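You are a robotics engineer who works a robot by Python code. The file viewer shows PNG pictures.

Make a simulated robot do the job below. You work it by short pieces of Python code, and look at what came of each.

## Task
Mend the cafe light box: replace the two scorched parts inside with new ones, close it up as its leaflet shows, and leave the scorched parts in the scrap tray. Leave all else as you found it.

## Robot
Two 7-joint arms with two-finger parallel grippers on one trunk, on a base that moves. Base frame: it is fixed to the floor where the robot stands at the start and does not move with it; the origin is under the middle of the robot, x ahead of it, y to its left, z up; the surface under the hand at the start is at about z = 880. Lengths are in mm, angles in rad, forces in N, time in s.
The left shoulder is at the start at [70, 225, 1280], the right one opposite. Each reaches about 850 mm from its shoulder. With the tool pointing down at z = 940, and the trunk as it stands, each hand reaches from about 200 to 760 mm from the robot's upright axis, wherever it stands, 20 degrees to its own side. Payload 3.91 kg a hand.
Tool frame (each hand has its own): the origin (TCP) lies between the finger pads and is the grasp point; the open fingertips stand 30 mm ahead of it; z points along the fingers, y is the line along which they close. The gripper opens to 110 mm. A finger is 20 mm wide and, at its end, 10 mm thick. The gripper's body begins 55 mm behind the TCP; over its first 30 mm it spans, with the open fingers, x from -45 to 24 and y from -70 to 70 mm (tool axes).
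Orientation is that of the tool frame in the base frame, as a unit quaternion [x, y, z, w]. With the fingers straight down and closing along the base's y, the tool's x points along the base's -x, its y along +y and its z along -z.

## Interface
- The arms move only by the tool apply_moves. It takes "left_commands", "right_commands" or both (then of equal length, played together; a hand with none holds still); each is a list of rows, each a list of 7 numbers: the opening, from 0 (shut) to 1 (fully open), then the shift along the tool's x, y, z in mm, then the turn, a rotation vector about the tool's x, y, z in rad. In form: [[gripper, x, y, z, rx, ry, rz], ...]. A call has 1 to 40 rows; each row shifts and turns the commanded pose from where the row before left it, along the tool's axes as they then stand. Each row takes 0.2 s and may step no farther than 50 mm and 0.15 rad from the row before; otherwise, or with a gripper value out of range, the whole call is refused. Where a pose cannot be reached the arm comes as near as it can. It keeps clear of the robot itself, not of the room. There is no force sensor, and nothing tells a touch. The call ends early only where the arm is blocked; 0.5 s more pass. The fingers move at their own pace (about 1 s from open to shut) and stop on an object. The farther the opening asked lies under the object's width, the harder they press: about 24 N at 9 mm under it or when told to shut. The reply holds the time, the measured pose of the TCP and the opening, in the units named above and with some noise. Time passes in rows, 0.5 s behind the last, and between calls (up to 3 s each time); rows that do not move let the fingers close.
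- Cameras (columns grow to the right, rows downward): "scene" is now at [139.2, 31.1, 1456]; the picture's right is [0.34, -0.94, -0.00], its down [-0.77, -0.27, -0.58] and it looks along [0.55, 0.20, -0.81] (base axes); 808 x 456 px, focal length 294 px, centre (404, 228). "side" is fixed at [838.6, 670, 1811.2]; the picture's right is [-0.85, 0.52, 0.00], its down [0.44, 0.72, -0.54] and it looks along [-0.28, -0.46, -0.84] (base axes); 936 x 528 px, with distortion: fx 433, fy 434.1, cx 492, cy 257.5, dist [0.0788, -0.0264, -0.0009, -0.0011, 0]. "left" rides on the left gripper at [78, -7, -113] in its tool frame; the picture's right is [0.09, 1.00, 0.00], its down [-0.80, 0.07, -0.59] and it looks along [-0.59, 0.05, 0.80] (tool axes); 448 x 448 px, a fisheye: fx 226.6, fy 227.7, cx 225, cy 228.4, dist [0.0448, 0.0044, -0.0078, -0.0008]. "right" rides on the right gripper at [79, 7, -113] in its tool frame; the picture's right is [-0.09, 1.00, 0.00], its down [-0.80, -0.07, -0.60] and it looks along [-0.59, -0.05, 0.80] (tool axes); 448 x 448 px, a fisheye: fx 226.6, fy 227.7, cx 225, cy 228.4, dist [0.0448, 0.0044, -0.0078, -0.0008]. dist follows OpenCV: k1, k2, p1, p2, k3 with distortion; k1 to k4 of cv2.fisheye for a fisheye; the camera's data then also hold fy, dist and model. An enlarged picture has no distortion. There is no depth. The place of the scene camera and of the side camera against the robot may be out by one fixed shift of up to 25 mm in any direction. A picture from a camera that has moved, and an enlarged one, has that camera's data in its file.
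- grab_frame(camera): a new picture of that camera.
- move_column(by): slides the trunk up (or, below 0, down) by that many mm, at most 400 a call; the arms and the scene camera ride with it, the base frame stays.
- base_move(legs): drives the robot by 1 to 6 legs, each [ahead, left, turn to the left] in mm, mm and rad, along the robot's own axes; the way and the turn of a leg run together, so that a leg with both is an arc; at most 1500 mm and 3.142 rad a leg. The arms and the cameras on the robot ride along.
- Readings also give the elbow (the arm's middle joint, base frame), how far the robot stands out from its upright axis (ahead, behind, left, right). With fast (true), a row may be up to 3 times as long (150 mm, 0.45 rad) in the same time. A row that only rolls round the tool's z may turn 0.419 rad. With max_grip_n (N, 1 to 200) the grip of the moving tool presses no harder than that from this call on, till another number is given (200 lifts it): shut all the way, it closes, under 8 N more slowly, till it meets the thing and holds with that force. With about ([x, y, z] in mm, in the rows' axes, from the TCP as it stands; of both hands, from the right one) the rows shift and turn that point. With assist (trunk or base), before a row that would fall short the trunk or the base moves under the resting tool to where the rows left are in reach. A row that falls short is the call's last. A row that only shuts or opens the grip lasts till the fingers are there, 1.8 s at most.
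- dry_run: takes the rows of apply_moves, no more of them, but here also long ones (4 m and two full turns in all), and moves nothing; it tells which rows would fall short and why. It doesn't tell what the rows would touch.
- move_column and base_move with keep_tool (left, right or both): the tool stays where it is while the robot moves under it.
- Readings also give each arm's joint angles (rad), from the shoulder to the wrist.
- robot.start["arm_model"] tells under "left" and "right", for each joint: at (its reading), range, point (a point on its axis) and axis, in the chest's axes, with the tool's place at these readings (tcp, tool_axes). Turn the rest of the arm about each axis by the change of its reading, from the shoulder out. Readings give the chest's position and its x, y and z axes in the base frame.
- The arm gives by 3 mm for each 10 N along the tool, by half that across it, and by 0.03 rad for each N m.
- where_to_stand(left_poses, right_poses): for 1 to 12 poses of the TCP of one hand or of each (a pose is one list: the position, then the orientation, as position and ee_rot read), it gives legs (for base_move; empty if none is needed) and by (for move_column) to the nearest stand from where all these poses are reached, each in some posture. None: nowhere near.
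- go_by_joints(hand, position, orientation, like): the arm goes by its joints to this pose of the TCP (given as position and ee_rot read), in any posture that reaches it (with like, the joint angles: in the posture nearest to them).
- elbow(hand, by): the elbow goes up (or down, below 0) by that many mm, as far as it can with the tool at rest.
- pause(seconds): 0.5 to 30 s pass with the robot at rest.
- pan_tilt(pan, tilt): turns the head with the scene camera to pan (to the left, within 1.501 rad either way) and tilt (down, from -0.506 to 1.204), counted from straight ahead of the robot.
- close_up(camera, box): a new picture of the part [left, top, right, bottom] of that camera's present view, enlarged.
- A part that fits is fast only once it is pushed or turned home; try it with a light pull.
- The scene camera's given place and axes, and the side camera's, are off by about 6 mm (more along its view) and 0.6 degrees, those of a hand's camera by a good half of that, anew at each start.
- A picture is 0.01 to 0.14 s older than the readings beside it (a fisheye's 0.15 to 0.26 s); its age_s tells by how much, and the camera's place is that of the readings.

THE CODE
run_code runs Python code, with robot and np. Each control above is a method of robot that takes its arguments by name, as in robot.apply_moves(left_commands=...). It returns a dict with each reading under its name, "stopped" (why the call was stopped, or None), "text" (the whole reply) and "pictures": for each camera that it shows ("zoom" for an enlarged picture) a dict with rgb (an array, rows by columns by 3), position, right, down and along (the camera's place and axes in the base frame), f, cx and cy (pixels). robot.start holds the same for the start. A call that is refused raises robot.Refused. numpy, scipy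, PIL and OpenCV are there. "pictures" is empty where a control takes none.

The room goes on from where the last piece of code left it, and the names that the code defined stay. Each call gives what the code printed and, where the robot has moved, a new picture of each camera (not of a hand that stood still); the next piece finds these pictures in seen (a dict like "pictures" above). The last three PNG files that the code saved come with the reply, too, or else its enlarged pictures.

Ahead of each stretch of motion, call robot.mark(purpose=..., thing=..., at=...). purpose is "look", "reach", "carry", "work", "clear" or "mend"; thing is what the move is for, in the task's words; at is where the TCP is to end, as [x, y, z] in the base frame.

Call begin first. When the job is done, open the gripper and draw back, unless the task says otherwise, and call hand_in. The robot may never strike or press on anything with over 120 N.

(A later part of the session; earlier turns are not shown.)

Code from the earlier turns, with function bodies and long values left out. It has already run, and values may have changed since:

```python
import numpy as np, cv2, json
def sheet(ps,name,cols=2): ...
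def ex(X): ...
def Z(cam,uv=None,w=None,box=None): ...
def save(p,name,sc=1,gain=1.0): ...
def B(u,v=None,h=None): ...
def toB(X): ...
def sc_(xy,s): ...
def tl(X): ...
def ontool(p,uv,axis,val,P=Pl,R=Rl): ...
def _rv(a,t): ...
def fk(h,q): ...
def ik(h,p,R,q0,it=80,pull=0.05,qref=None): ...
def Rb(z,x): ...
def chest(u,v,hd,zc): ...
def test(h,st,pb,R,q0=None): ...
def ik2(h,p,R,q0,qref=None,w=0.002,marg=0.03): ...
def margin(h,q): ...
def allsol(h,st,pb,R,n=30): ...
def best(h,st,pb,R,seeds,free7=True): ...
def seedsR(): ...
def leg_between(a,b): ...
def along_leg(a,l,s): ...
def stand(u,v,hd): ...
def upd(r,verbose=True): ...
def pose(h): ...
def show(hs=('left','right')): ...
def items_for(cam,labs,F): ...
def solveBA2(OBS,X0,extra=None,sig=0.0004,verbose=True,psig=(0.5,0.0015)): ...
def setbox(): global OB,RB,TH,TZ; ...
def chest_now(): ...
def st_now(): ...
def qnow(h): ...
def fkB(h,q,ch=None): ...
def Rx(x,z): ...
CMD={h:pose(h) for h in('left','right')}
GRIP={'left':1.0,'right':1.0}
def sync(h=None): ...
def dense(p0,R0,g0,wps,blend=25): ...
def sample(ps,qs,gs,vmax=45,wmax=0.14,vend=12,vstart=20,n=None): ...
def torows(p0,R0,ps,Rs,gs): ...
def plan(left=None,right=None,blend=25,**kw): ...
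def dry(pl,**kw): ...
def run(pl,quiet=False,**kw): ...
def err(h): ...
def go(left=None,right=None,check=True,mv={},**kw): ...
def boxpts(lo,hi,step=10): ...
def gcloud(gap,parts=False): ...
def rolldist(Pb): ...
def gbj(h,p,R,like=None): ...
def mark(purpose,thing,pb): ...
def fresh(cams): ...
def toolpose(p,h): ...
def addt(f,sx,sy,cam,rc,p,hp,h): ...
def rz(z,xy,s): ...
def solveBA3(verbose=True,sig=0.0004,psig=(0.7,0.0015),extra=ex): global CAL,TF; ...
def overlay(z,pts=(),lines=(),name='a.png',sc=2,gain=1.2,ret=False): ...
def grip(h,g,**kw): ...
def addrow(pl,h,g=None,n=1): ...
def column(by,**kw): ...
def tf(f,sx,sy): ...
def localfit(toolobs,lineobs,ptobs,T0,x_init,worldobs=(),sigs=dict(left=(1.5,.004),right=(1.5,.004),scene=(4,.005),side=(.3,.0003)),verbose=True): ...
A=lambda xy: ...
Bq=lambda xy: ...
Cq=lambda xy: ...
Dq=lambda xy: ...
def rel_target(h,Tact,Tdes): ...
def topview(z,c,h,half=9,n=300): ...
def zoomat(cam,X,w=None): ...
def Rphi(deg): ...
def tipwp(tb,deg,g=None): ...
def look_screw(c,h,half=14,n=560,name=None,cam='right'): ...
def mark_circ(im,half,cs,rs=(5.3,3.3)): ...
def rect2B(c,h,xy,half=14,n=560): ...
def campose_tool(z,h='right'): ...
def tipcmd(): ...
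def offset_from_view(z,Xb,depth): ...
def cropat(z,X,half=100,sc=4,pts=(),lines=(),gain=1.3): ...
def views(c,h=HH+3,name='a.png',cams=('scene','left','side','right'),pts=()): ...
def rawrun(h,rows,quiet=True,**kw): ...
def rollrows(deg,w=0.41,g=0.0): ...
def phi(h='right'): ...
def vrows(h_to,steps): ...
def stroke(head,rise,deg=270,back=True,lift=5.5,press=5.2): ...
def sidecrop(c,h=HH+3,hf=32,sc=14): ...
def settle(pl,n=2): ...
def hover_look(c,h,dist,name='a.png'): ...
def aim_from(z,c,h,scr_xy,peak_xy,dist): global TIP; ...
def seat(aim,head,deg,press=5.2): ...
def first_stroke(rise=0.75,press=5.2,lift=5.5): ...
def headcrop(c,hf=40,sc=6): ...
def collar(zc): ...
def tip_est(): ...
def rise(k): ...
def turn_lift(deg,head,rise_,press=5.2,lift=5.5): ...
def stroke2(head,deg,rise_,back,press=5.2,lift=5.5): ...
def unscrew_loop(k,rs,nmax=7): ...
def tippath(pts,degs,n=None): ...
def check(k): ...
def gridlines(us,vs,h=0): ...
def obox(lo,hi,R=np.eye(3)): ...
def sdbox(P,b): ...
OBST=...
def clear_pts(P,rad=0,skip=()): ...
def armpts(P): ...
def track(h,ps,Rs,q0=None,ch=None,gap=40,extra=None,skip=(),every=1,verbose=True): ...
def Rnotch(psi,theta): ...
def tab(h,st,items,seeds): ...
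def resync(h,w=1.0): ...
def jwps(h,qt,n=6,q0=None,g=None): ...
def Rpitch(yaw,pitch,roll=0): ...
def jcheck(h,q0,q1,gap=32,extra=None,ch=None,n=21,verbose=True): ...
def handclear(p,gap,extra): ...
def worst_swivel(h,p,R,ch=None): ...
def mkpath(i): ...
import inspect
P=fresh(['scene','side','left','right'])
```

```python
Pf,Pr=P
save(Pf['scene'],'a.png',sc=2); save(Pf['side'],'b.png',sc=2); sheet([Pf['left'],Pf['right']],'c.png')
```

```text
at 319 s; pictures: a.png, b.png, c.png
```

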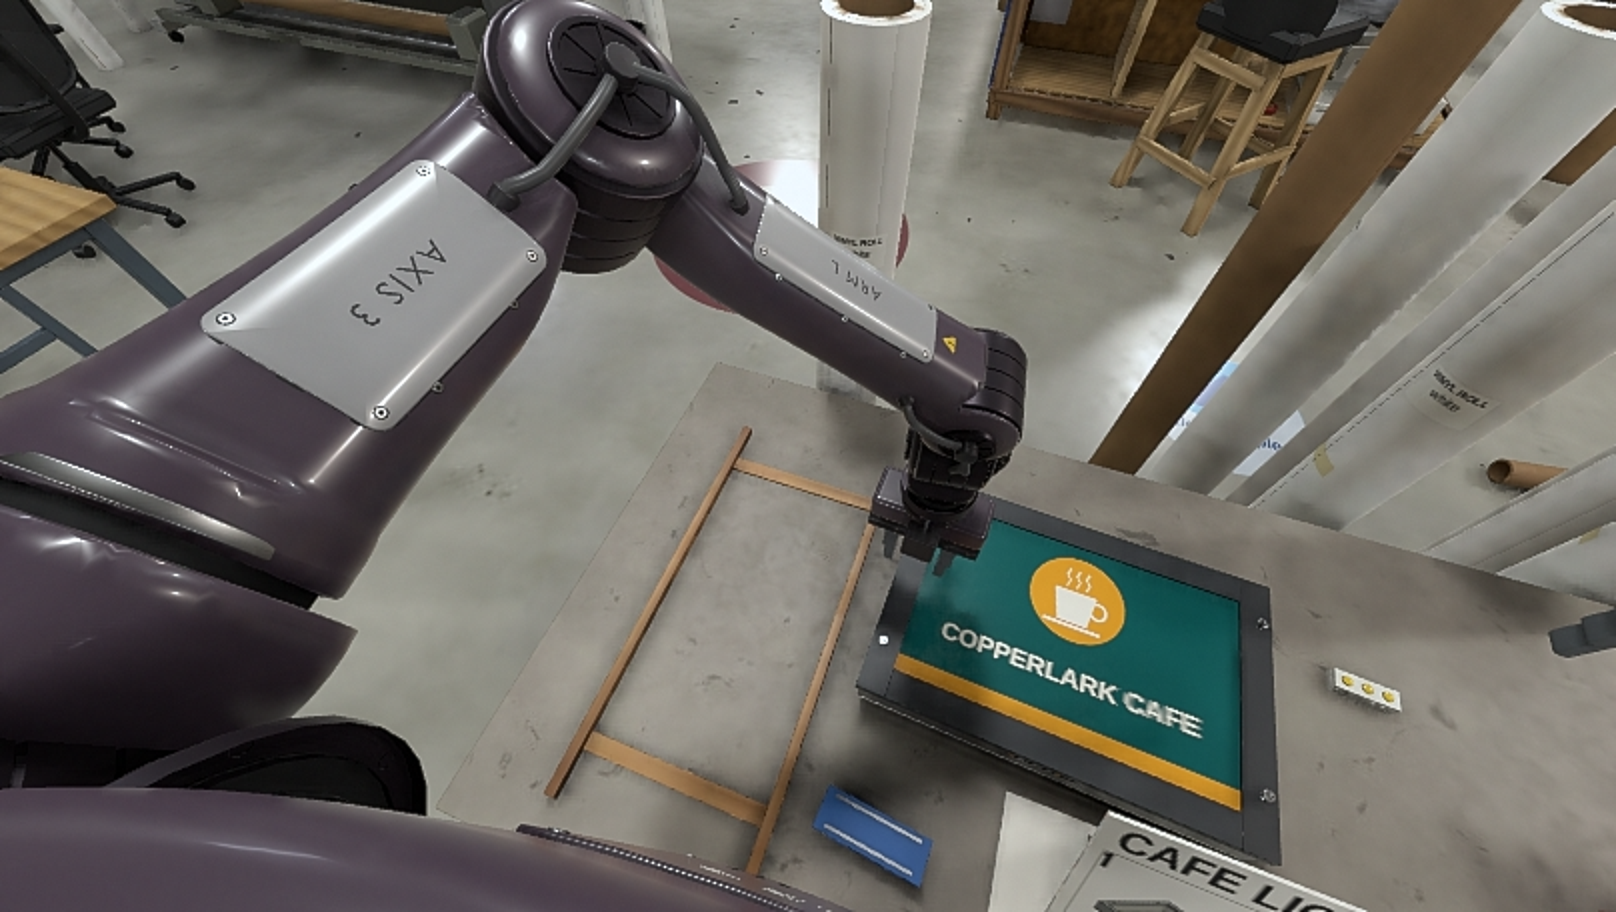

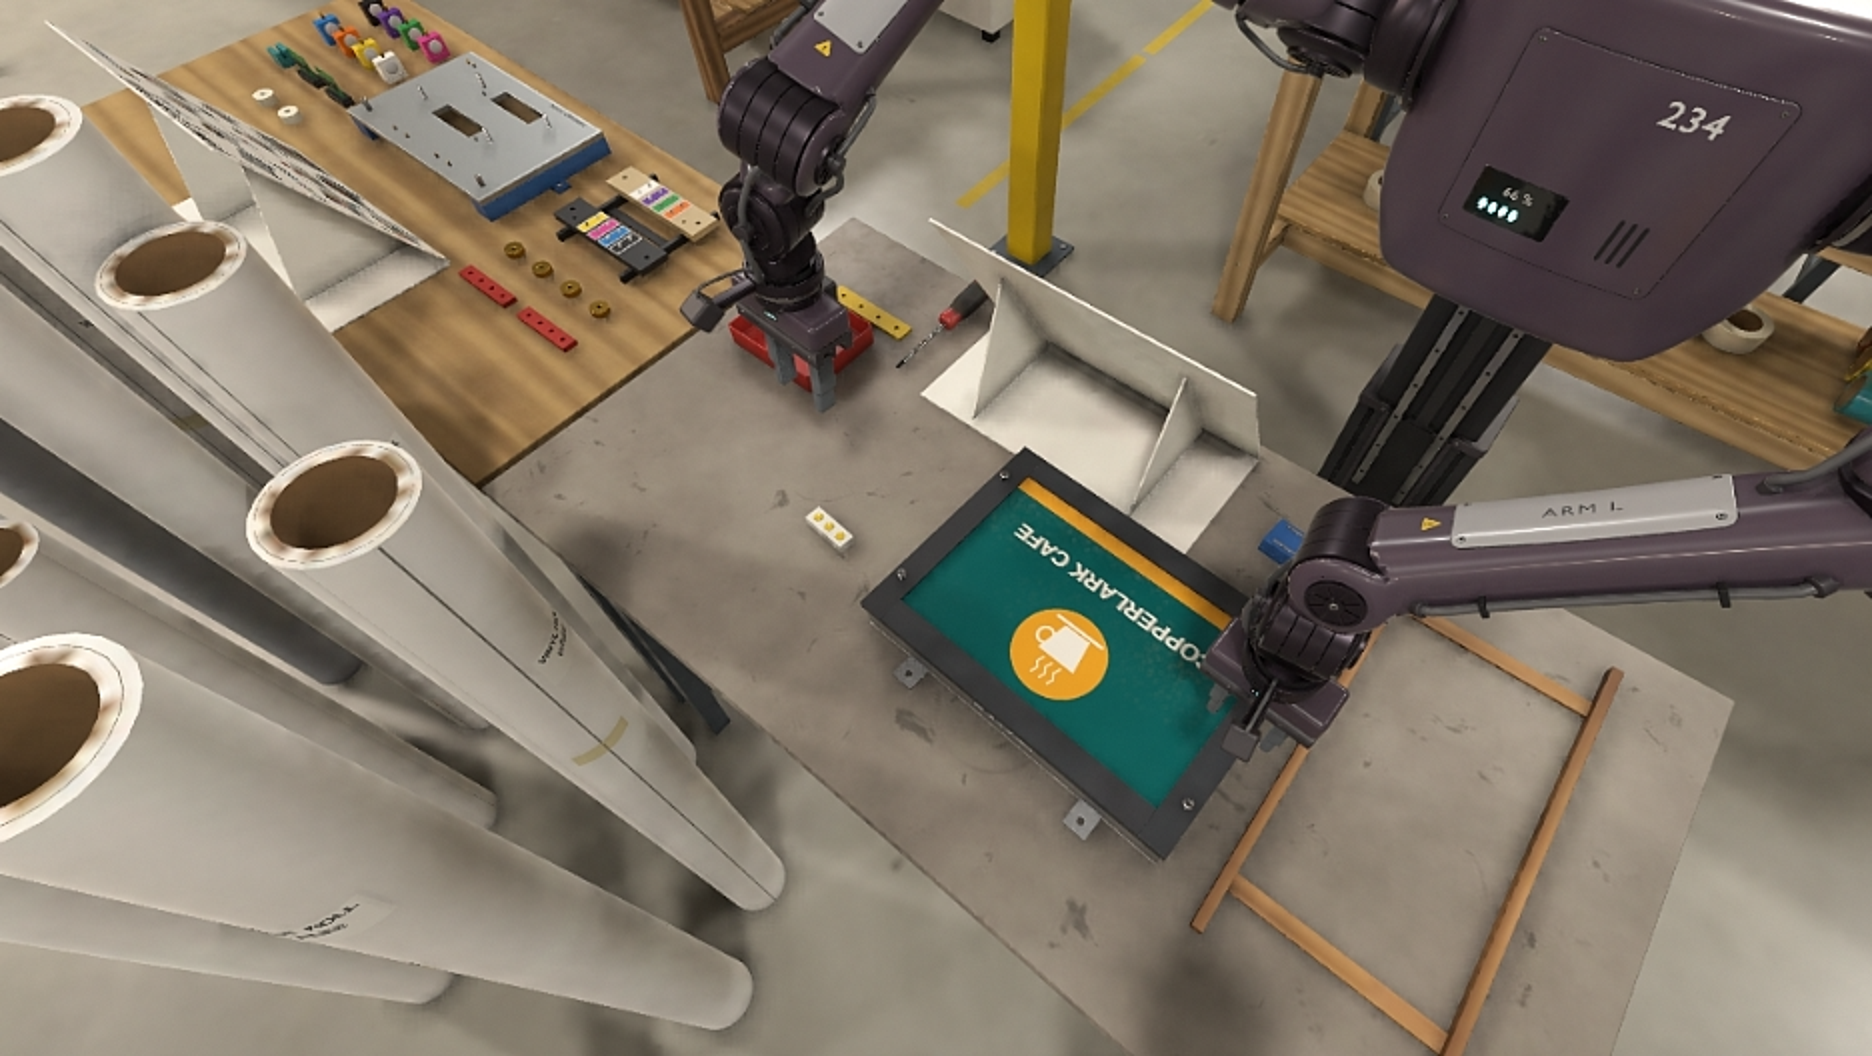

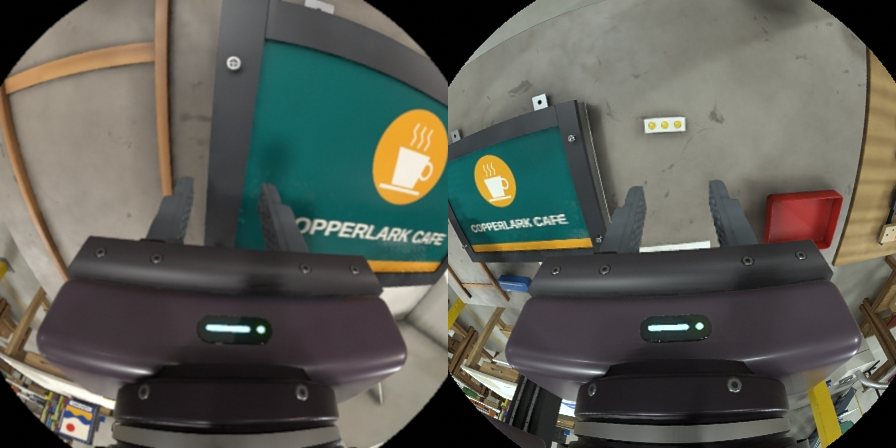

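```python
mark('reach','frame',(0,-188.2,83))
gbj('right',B(20,-200,200),Rphi(0),like=[1.82,1.1,-2.17,1.66,-1.18,0.08,-0.97])
```

```text
err (array([0.4, 2. , 0.1]), array([0. , 0. , 0.3]))
right tcp [  20.37 -198.04  200.12] z [ 0.  0. -1.] x [1. 0. 0.] gap 46.3 q [ 1.59  1.14 -1.93  1.65 -1.23 -0.02 -1.01] elbow [-223. -326.  561.]
base [-462.18  151.7 ] 0.054 chest [54.3, 379.7, 1444.4] t 324.3
at 324 s; pictures: scene, right, side
```

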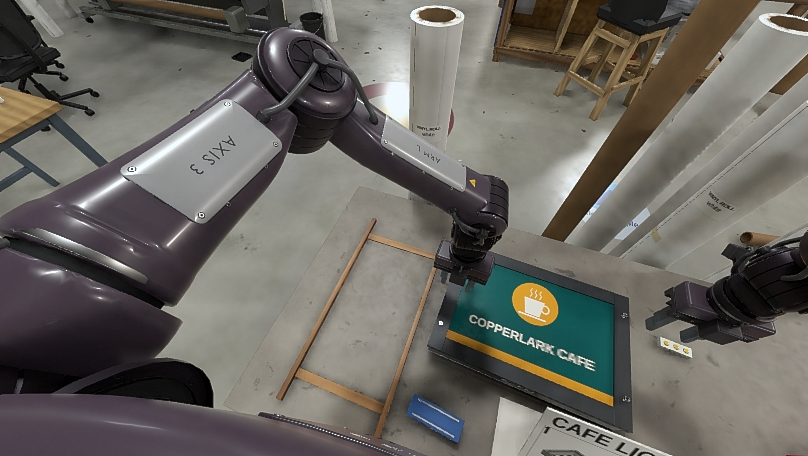

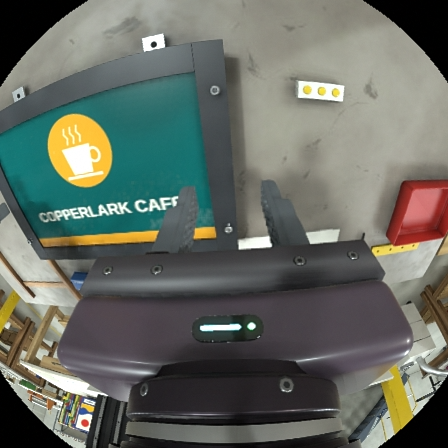

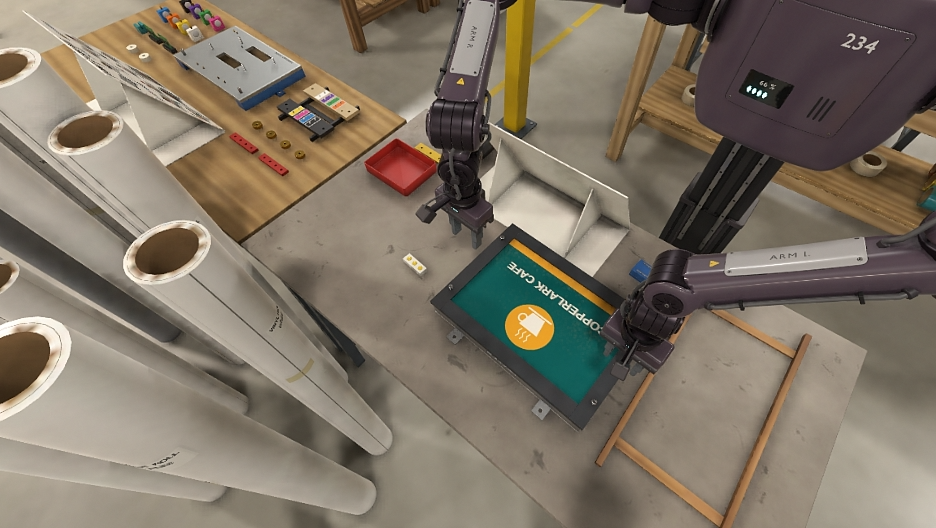

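```python
show()
print(toB(CMD['left'][0]),toB(CMD['right'][0]))
R0=Rphi(0)
def two(cs,g=None):
    L=[(B(u,v+188.2,h),R0,g) for u,v,h in cs]; Rr=[(B(u,v-188.2,h),R0,g) for u,v,h in cs]
    return dict(left=L,right=Rr)
pl=plan(**two([(0,0,120),(0,0,83),(0,0,125),(-50,435,125),(-50,435,53)]),blend=10)
print(len(pl['left']['rows']))
print(dry(pl))
c=plan.__code__; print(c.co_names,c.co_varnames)
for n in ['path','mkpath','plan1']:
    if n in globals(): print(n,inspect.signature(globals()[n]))
```

```text
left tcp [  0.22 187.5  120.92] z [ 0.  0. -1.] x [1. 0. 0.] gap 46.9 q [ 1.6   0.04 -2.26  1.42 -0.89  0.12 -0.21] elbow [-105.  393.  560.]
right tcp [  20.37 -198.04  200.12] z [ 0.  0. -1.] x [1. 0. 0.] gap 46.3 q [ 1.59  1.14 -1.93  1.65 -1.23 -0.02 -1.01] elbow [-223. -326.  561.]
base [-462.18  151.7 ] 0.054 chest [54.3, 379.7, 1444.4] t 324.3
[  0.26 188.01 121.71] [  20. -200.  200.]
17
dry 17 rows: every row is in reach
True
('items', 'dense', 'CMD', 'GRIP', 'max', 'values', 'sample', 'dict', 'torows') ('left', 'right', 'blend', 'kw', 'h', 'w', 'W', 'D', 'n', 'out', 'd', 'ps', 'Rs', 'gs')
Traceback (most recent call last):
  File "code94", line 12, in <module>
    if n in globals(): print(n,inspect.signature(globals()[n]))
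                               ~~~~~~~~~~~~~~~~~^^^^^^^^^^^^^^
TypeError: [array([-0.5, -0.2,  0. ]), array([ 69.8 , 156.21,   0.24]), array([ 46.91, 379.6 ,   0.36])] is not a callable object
at 324 s; pictures: scene, side
```

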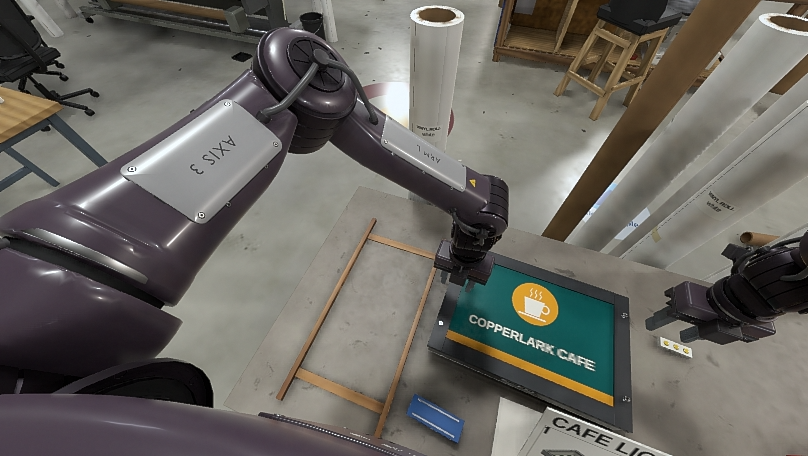

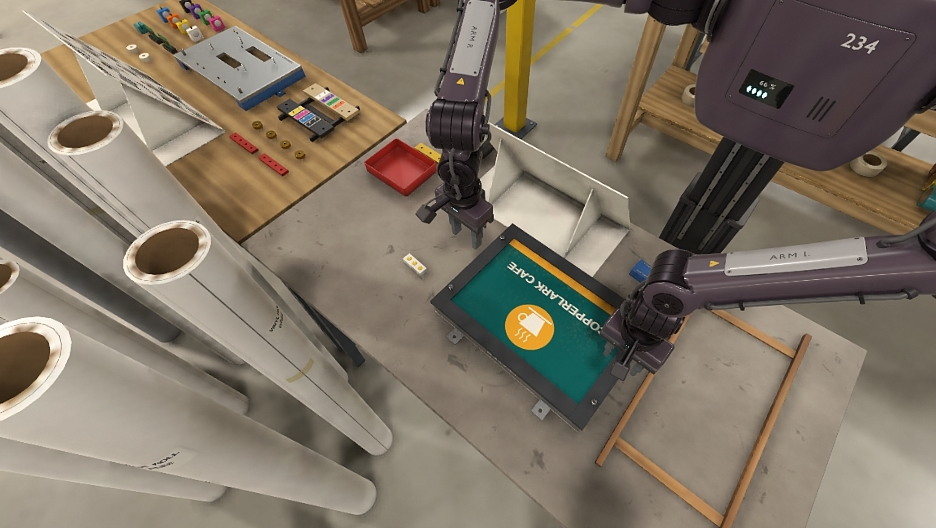

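```python
mark('reach','frame',(0,-188.2,82))
pl=plan(left=[(B(0,188.2,90),R0,0.42)],right=[(B(2,-189,135),R0,0.42),(B(0,-188.2,90),R0,0.42)])
settle(pl); 
if dry(pl): run(pl)
Pf,Pr=fresh(['scene','side','left','right'])
fr=[[B(*p) for p in [(144,204.4,55.7),(144,-204.4,55.7),(-144,-204.4,55.7),(-144,204.4,55.7),(144,204.4,55.7)]],[B(*p) for p in [(112,172,55.7),(112,-172,55.7),(-112,-172,55.7),(-112,172,55.7),(112,172,55.7)]]]
zl=Z('left',box=[110,0,340,260]); zr=Z('right',box=[110,0,340,260])
print(zl['rgb'].shape)
a=overlay(zl,lines=fr,name='a.png',sc=2); b=overlay(zr,lines=fr,name='b.png',sc=2)
```

```text
dry 7 rows: every row is in reach
left err (array([-1.1, -0.9, -0.9]), array([ 2. , -0.3, -9.9]))
right err (array([ 0.9, -0.8,  0.2]), array([0. , 0. , 0.3]))
left tcp [ -1.11 187.29  89.12] z [ 0.  0. -1.] x [ 1.   -0.01  0.  ] gap 46.9 q [ 1.51  0.04 -2.24  1.35 -0.9   0.07 -0.28] elbow [-104.  395.  528.]
right tcp [   0.9  -188.98   90.22] z [ 0.  0. -1.] x [1. 0. 0.] gap 46.3 q [ 1.37  1.05 -1.99  1.55 -0.97 -0.09 -1.02] elbow [-205. -310.  518.]
base [-462.18  151.7 ] 0.054 chest [54.0, 379.6, 1436.8] t 325.7
(448, 448, 3)
at 326 s; pictures: scene, right, left, side, a.png, b.png
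```

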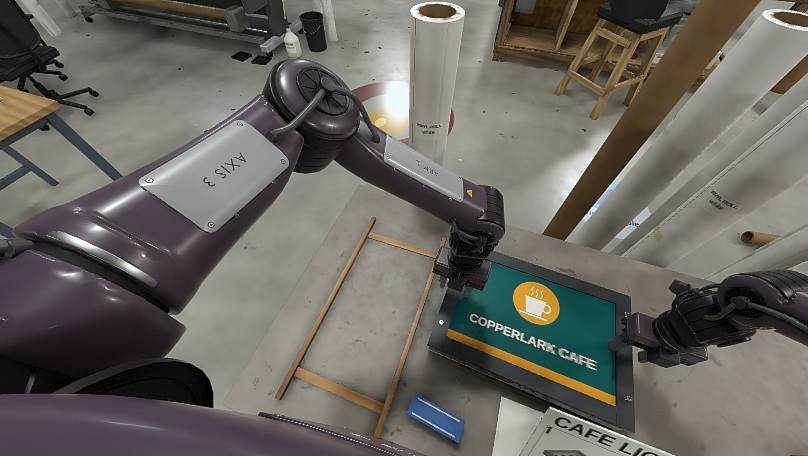

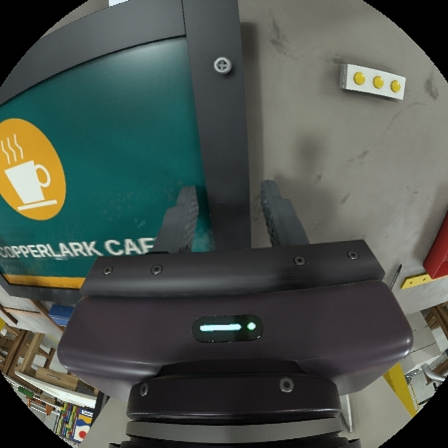

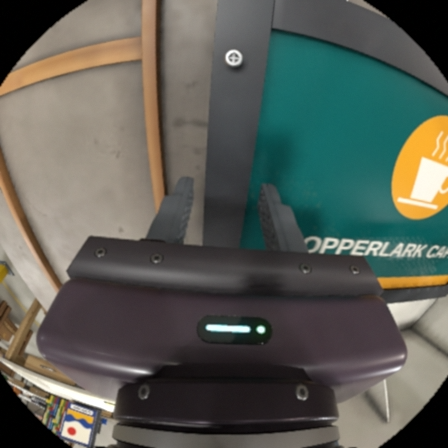

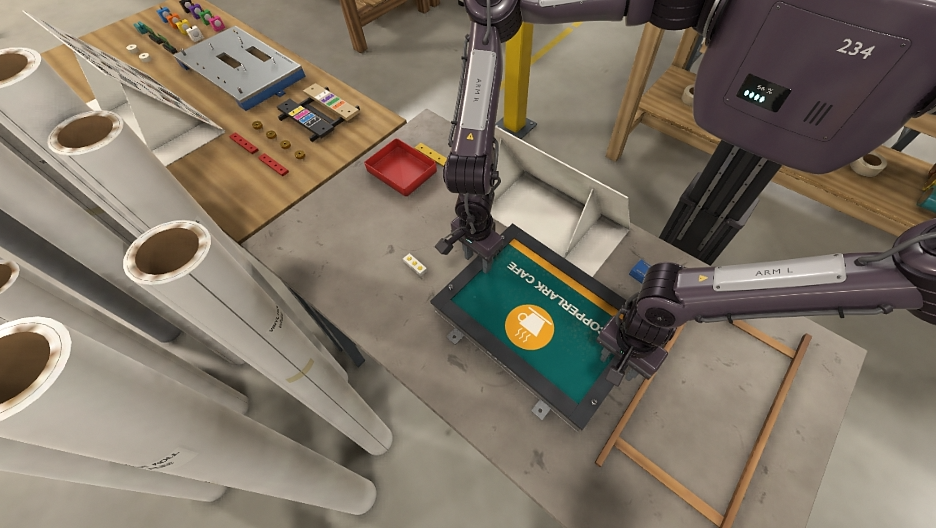

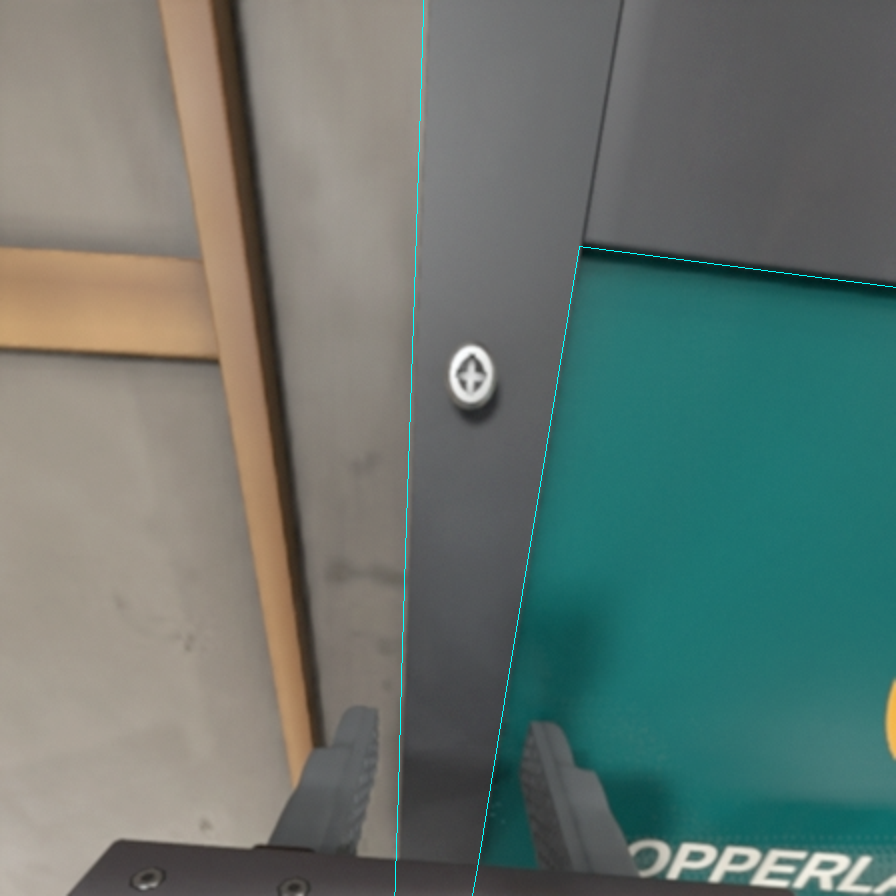

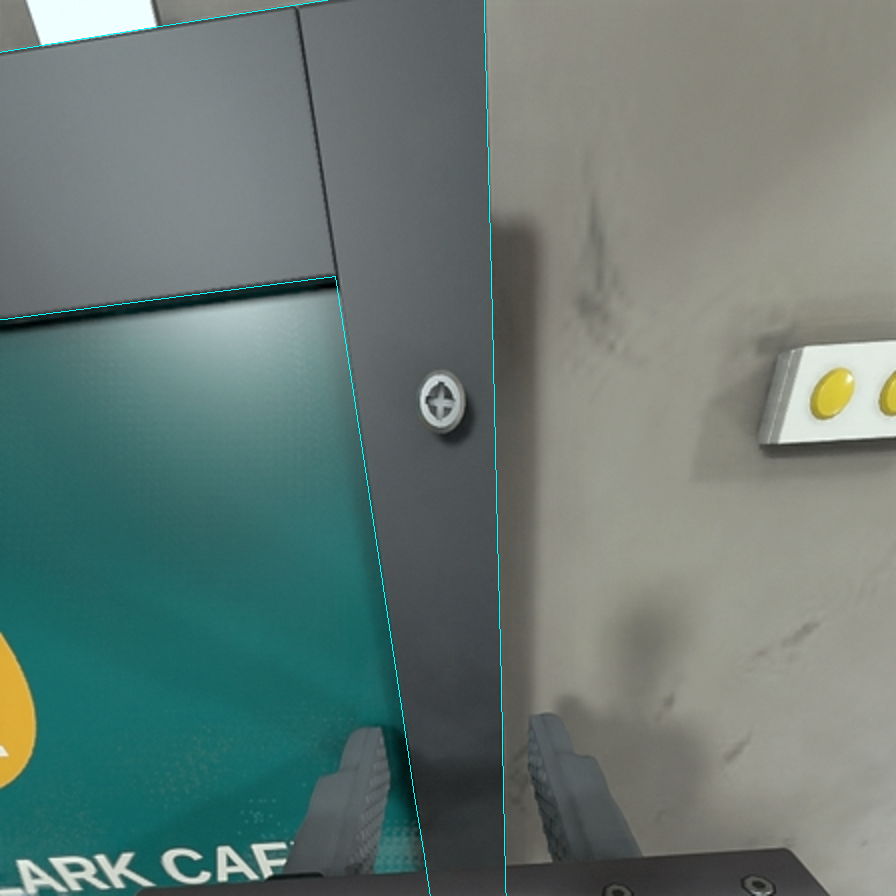

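```python
pl=plan(left=[(B(0.5,188.6,82.3),R0,0.42)],right=[(B(0,-188.0,81.5),R0,0.42)],vmax=6)
run(pl)
r=robot.apply_moves(left_commands=[[0.15,0,0,0,0,0,0]],right_commands=[[0.15,0,0,0,0,0,0]]); upd(r); GRIP['left']=GRIP['right']=0.15
show()
Pf,Pr=fresh(['scene','side','left','right'])
zl=Z('left',box=[150,120,310,280]); zr=Z('right',box=[150,120,310,280])
a=overlay(zl,lines=fr,name='a.png',sc=2); b=overlay(zr,lines=fr,name='b.png',sc=2)
```

```text
left err (array([-1.3, -0.5,  2. ]), array([-0.3, -2. , -7.9]))
right err (array([-0.2,  0.2,  1.9]), array([ 1.4, -4.3, -1.7]))
left tcp [ -0.84 188.15  84.32] z [ 0. -0. -1.] x [ 1.   -0.01  0.  ] gap 46.8 q [ 1.5   0.04 -2.24  1.33 -0.89  0.07 -0.29] elbow [-104.  391.  527.]
right tcp [  -0.2  -187.79   83.42] z [ 0.  0. -1.] x [ 1. -0.  0.] gap 46.2 q [ 1.35  1.04 -1.99  1.53 -0.95 -0.09 -1.02] elbow [-202. -308.  514.]
base [-462.18  151.7 ] 0.054 chest [53.0, 379.2, 1439.0] t 326.4
left tcp [ -1.08 187.7   84.32] z [ 0. -0. -1.] x [ 1. -0.  0.] gap 31.7 q [ 1.5   0.04 -2.24  1.33 -0.89  0.07 -0.28] elbow [-102.  392.  528.]
right tcp [  -0.42 -187.51   83.32] z [-0.  0. -1.] x [ 1. -0. -0.] gap 31.9 q [ 1.35  1.04 -1.99  1.53 -0.95 -0.09 -1.02] elbow [-202. -309.  519.]
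base [-462.18  151.7 ] 0.054 chest [50.5, 379.4, 1438.3] t 327.2
at 327 s; pictures: scene, right, left, side, a.png, b.png
```

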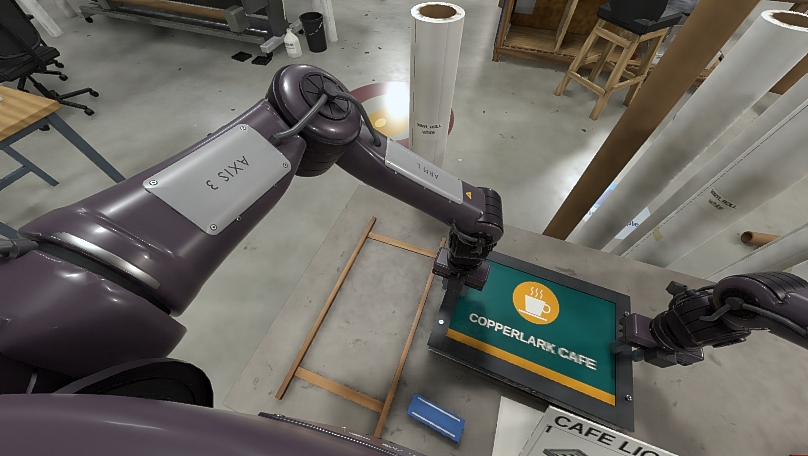

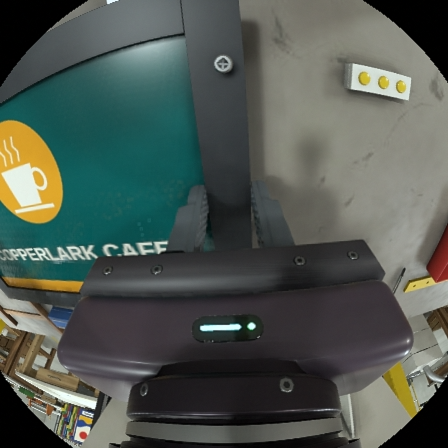

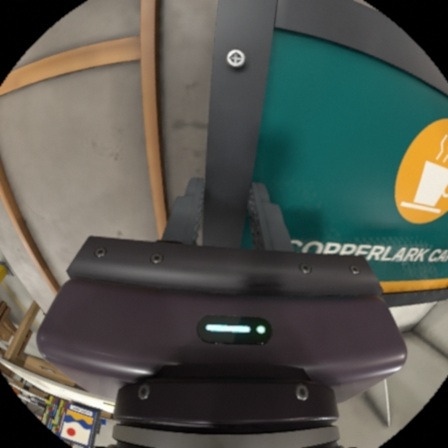

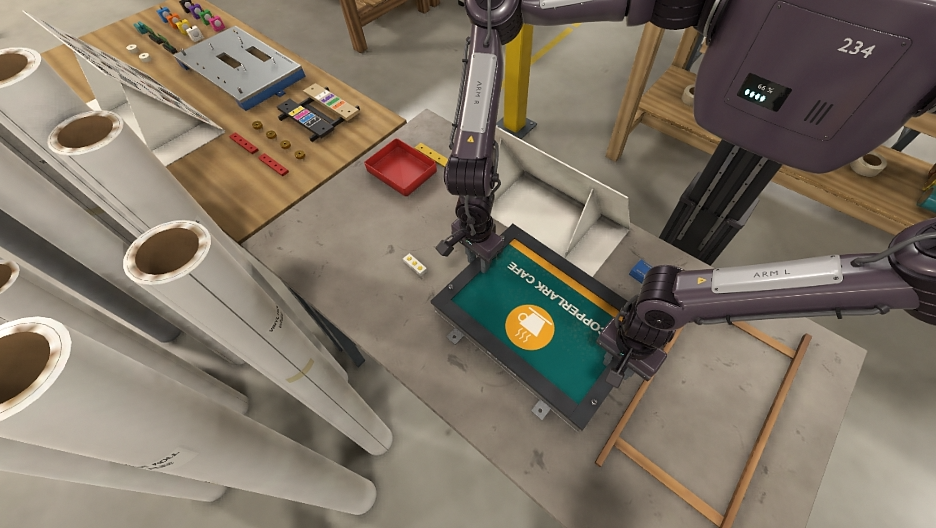

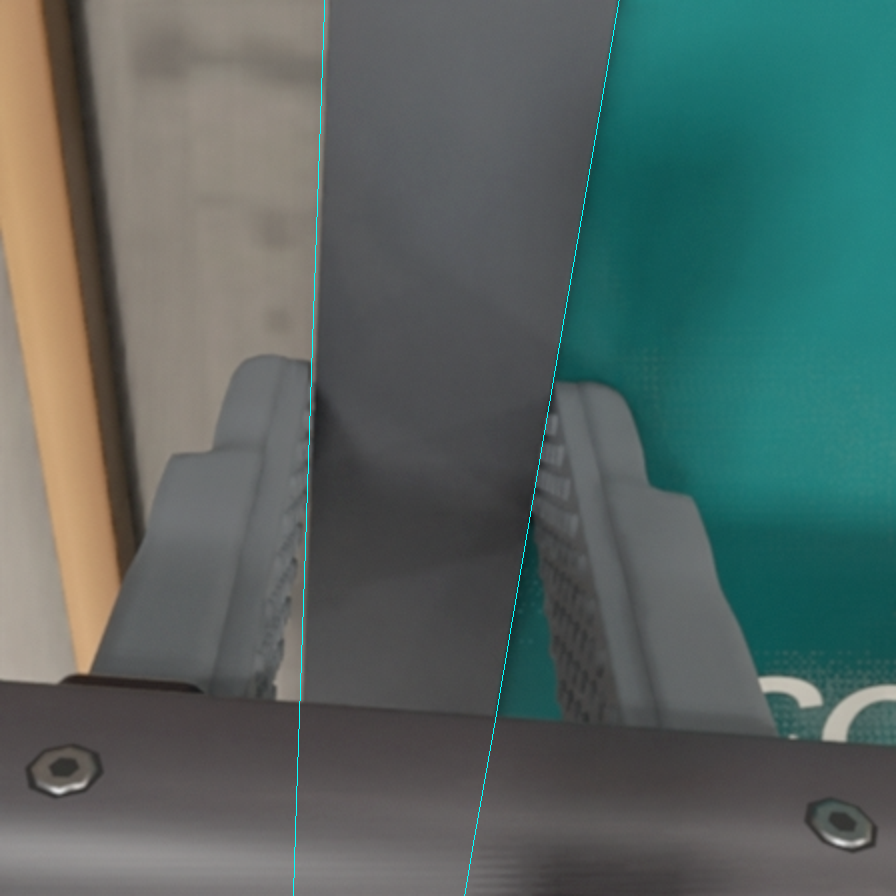

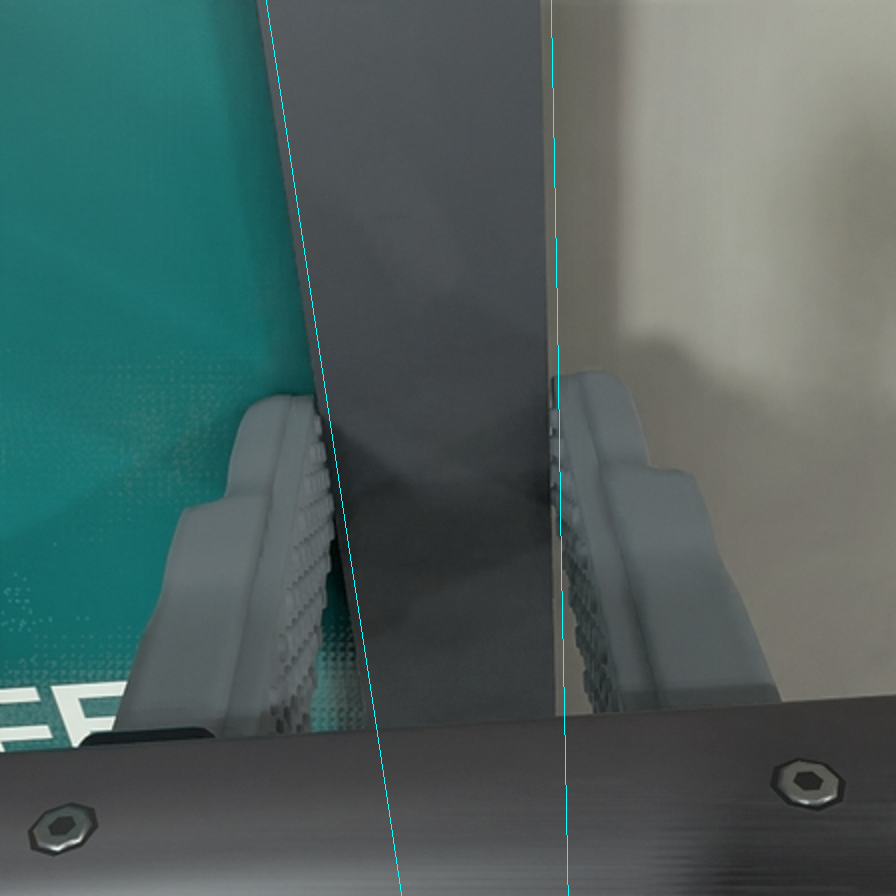

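```python
GRASP_FRAME={h:(CMD[h][0].copy(),CMD[h][1].copy()) for h in ('left','right')}
GRASP_FRAME_READ={h:pose(h) for h in ('left','right')}
REF0=dict(side=Z('side',box=[410,210,660,440]),scene=Z('scene',box=[410,240,650,440]),left=Z('left',box=[110,0,340,260]),right=Z('right',box=[110,0,340,260]))
mark('carry','frame',(-50,435-188.2,53))
pl=plan(left=[(B(0.5,188.6,96.3),R0,0.15)],right=[(B(0,-188.0,95.5),R0,0.15)],vmax=4,vend=3)
run(pl)
zs=Z('side',box=[410,210,660,440]); zl=Z('left',box=[110,0,340,260]); zr=Z('right',box=[110,0,340,260])
sheet([REF0['side'],zs],'a.png'); sheet([REF0['left'],zl,REF0['right'],zr],'b.png')
```

```text
left err (array([0.2, 2.3, 0. ]), array([ 0.,  0., -2.]))
right err (array([1. , 0.9, 0.3]), array([ 2.3,  1.7, -3.9]))
left tcp [  0.66 190.93  96.32] z [ 0.  0. -1.] x [ 1. -0.  0.] gap 31.7 q [ 1.53  0.06 -2.23  1.37 -0.91  0.08 -0.28] elbow [-106.  398.  535.]
right tcp [   0.96 -187.11   95.82] z [-0.  0. -1.] x [ 1. -0. -0.] gap 31.9 q [ 1.37  1.06 -1.98  1.56 -0.99 -0.09 -1.01] elbow [-207. -312.  522.]
base [-462.15  151.79] 0.054 chest [54.9, 380.5, 1438.0] t 328.5
at 328 s; pictures: scene, right, left, side, a.png, b.png
```

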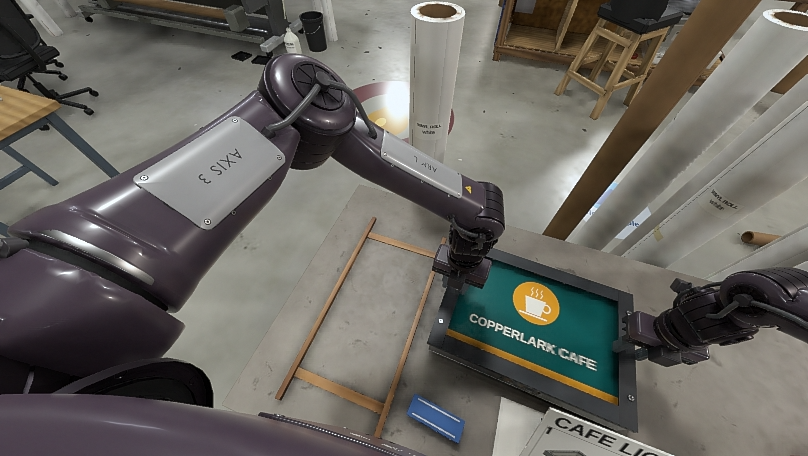

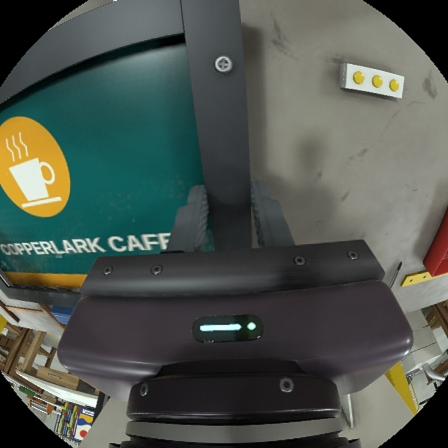

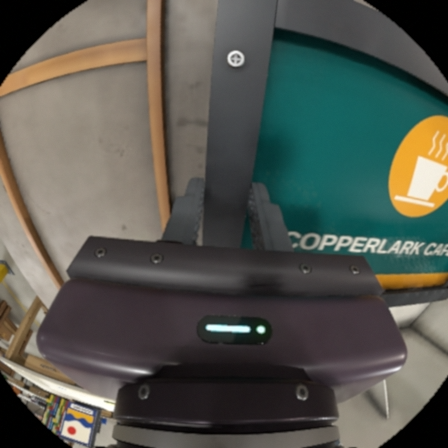

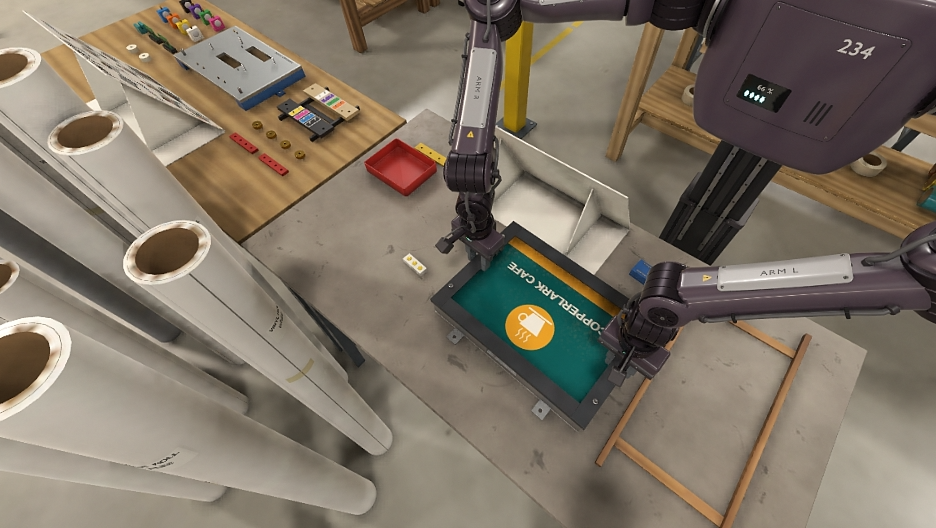

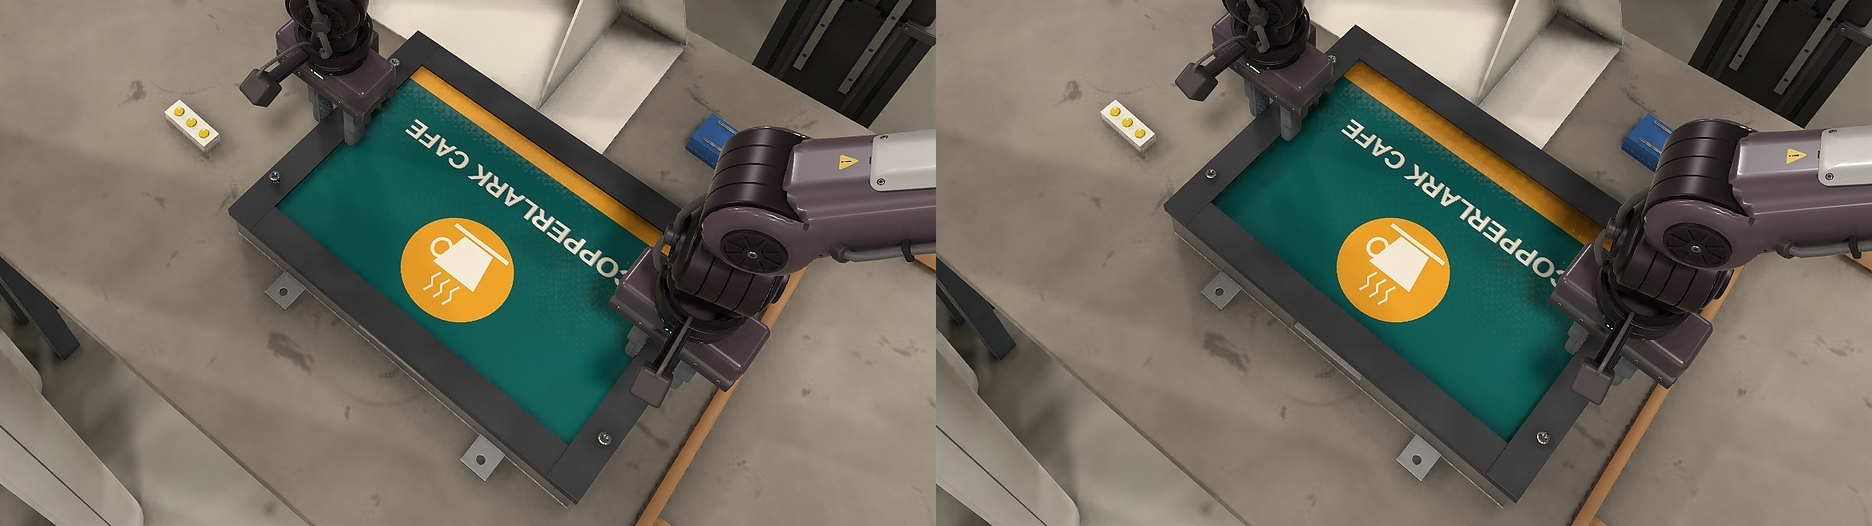

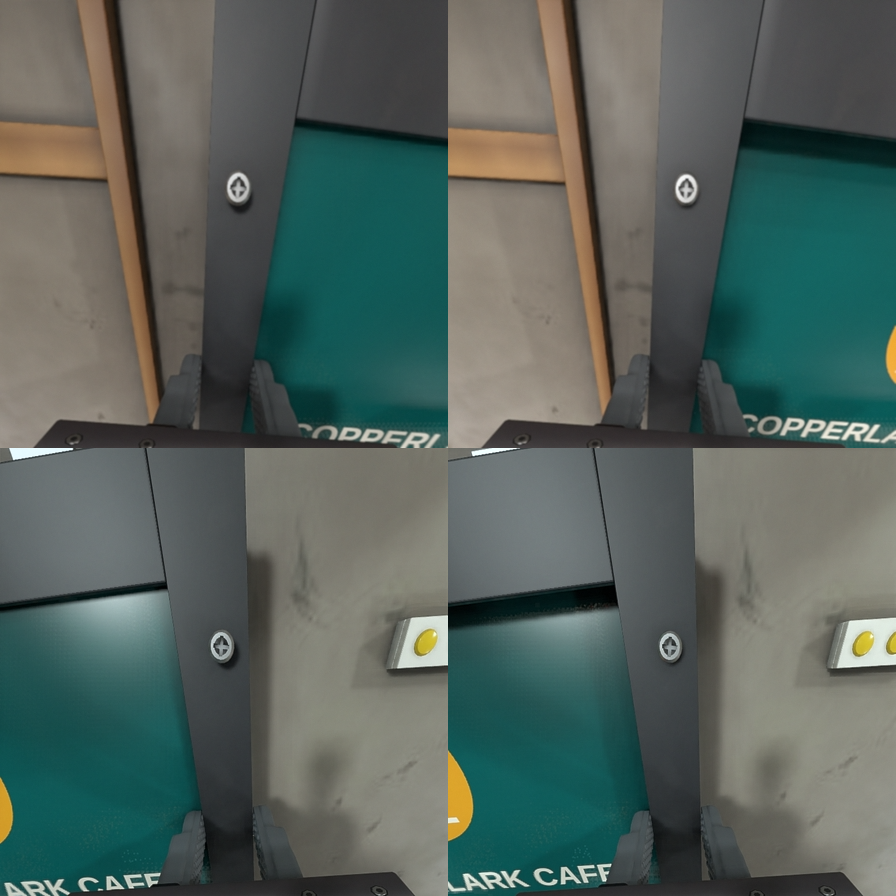

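```python
OFFL=np.array([0.5,188.6,82.3]); OFFR=np.array([0,-188.0,81.5])
def fw(cs,g=0.15):
    return dict(left=[(B(*(np.array(c)+OFFL)),R0,g) for c in cs],right=[(B(*(np.array(c)+OFFR)),R0,g) for c in cs])
pl=plan(**fw([(0,0,36),(-10,100,42),(-50,435,36),(-50,435,-22)]),blend=22,vmax=26,vend=5)
print(np.round([np.linalg.norm(r[1:4]) for r in pl['left']['rows']],1))
print(np.round([np.linalg.norm(a-b) for a,b in zip(pl['left']['ps'],pl['right']['ps'])],1))
if dry(pl): run(pl)
zs=Z('side',box=[560,330,860,528]); zc=Z('scene',box=[220,180,470,440]); zl=Z('left',box=[60,0,390,300]); zr=Z('right',box=[60,0,390,300])
save(zs,'a.png',sc=1.5); save(zc,'b.png',sc=1.5); sheet([zl,zr],'c.png')
```

```text
[21.6 25.  25.3 25.3 25.3 25.3 25.3 25.3 25.3 25.3 25.3 25.3 25.3 25.3 25.3 25.3 25.3 24.  23.7 16.8  8.9]
[376.6 376.6 376.6 376.6 376.6 376.6 376.6 376.6 376.6 376.6 376.6 376.6 376.6 376.6 376.6 376.6 376.6 376.6 376.6 376.6 376.6]
dry 21 rows: every row is in reach
left err (array([ 1.3,  1.8, -1.8]), array([-2. ,  0.3, -5.9]))
right err (array([-0.2,  2.1,  1.5]), array([ 2.3,  1.7, -3.9]))
left tcp [-48.24 625.36  58.52] z [-0. -0. -1.] x [ 1.   -0.01 -0.  ] gap 31.7 q [ 1.41  1.09 -2.16  1.38 -0.83  0.06 -1.3 ] elbow [-268.  645.  517.]
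right tcp [-50.22 249.09  61.02] z [-0.  0. -1.] x [ 1. -0. -0.] gap 31.9 q [ 1.2  -0.07 -1.87  1.15 -1.16 -0.23 -0.28] elbow [-106.  -15.  438.]
base [-462.18  151.7 ] 0.054 chest [51.2, 385.5, 1429.6] t 333.0
at 333 s; pictures: scene, right, left, side, a.png, b.png, c.png
```

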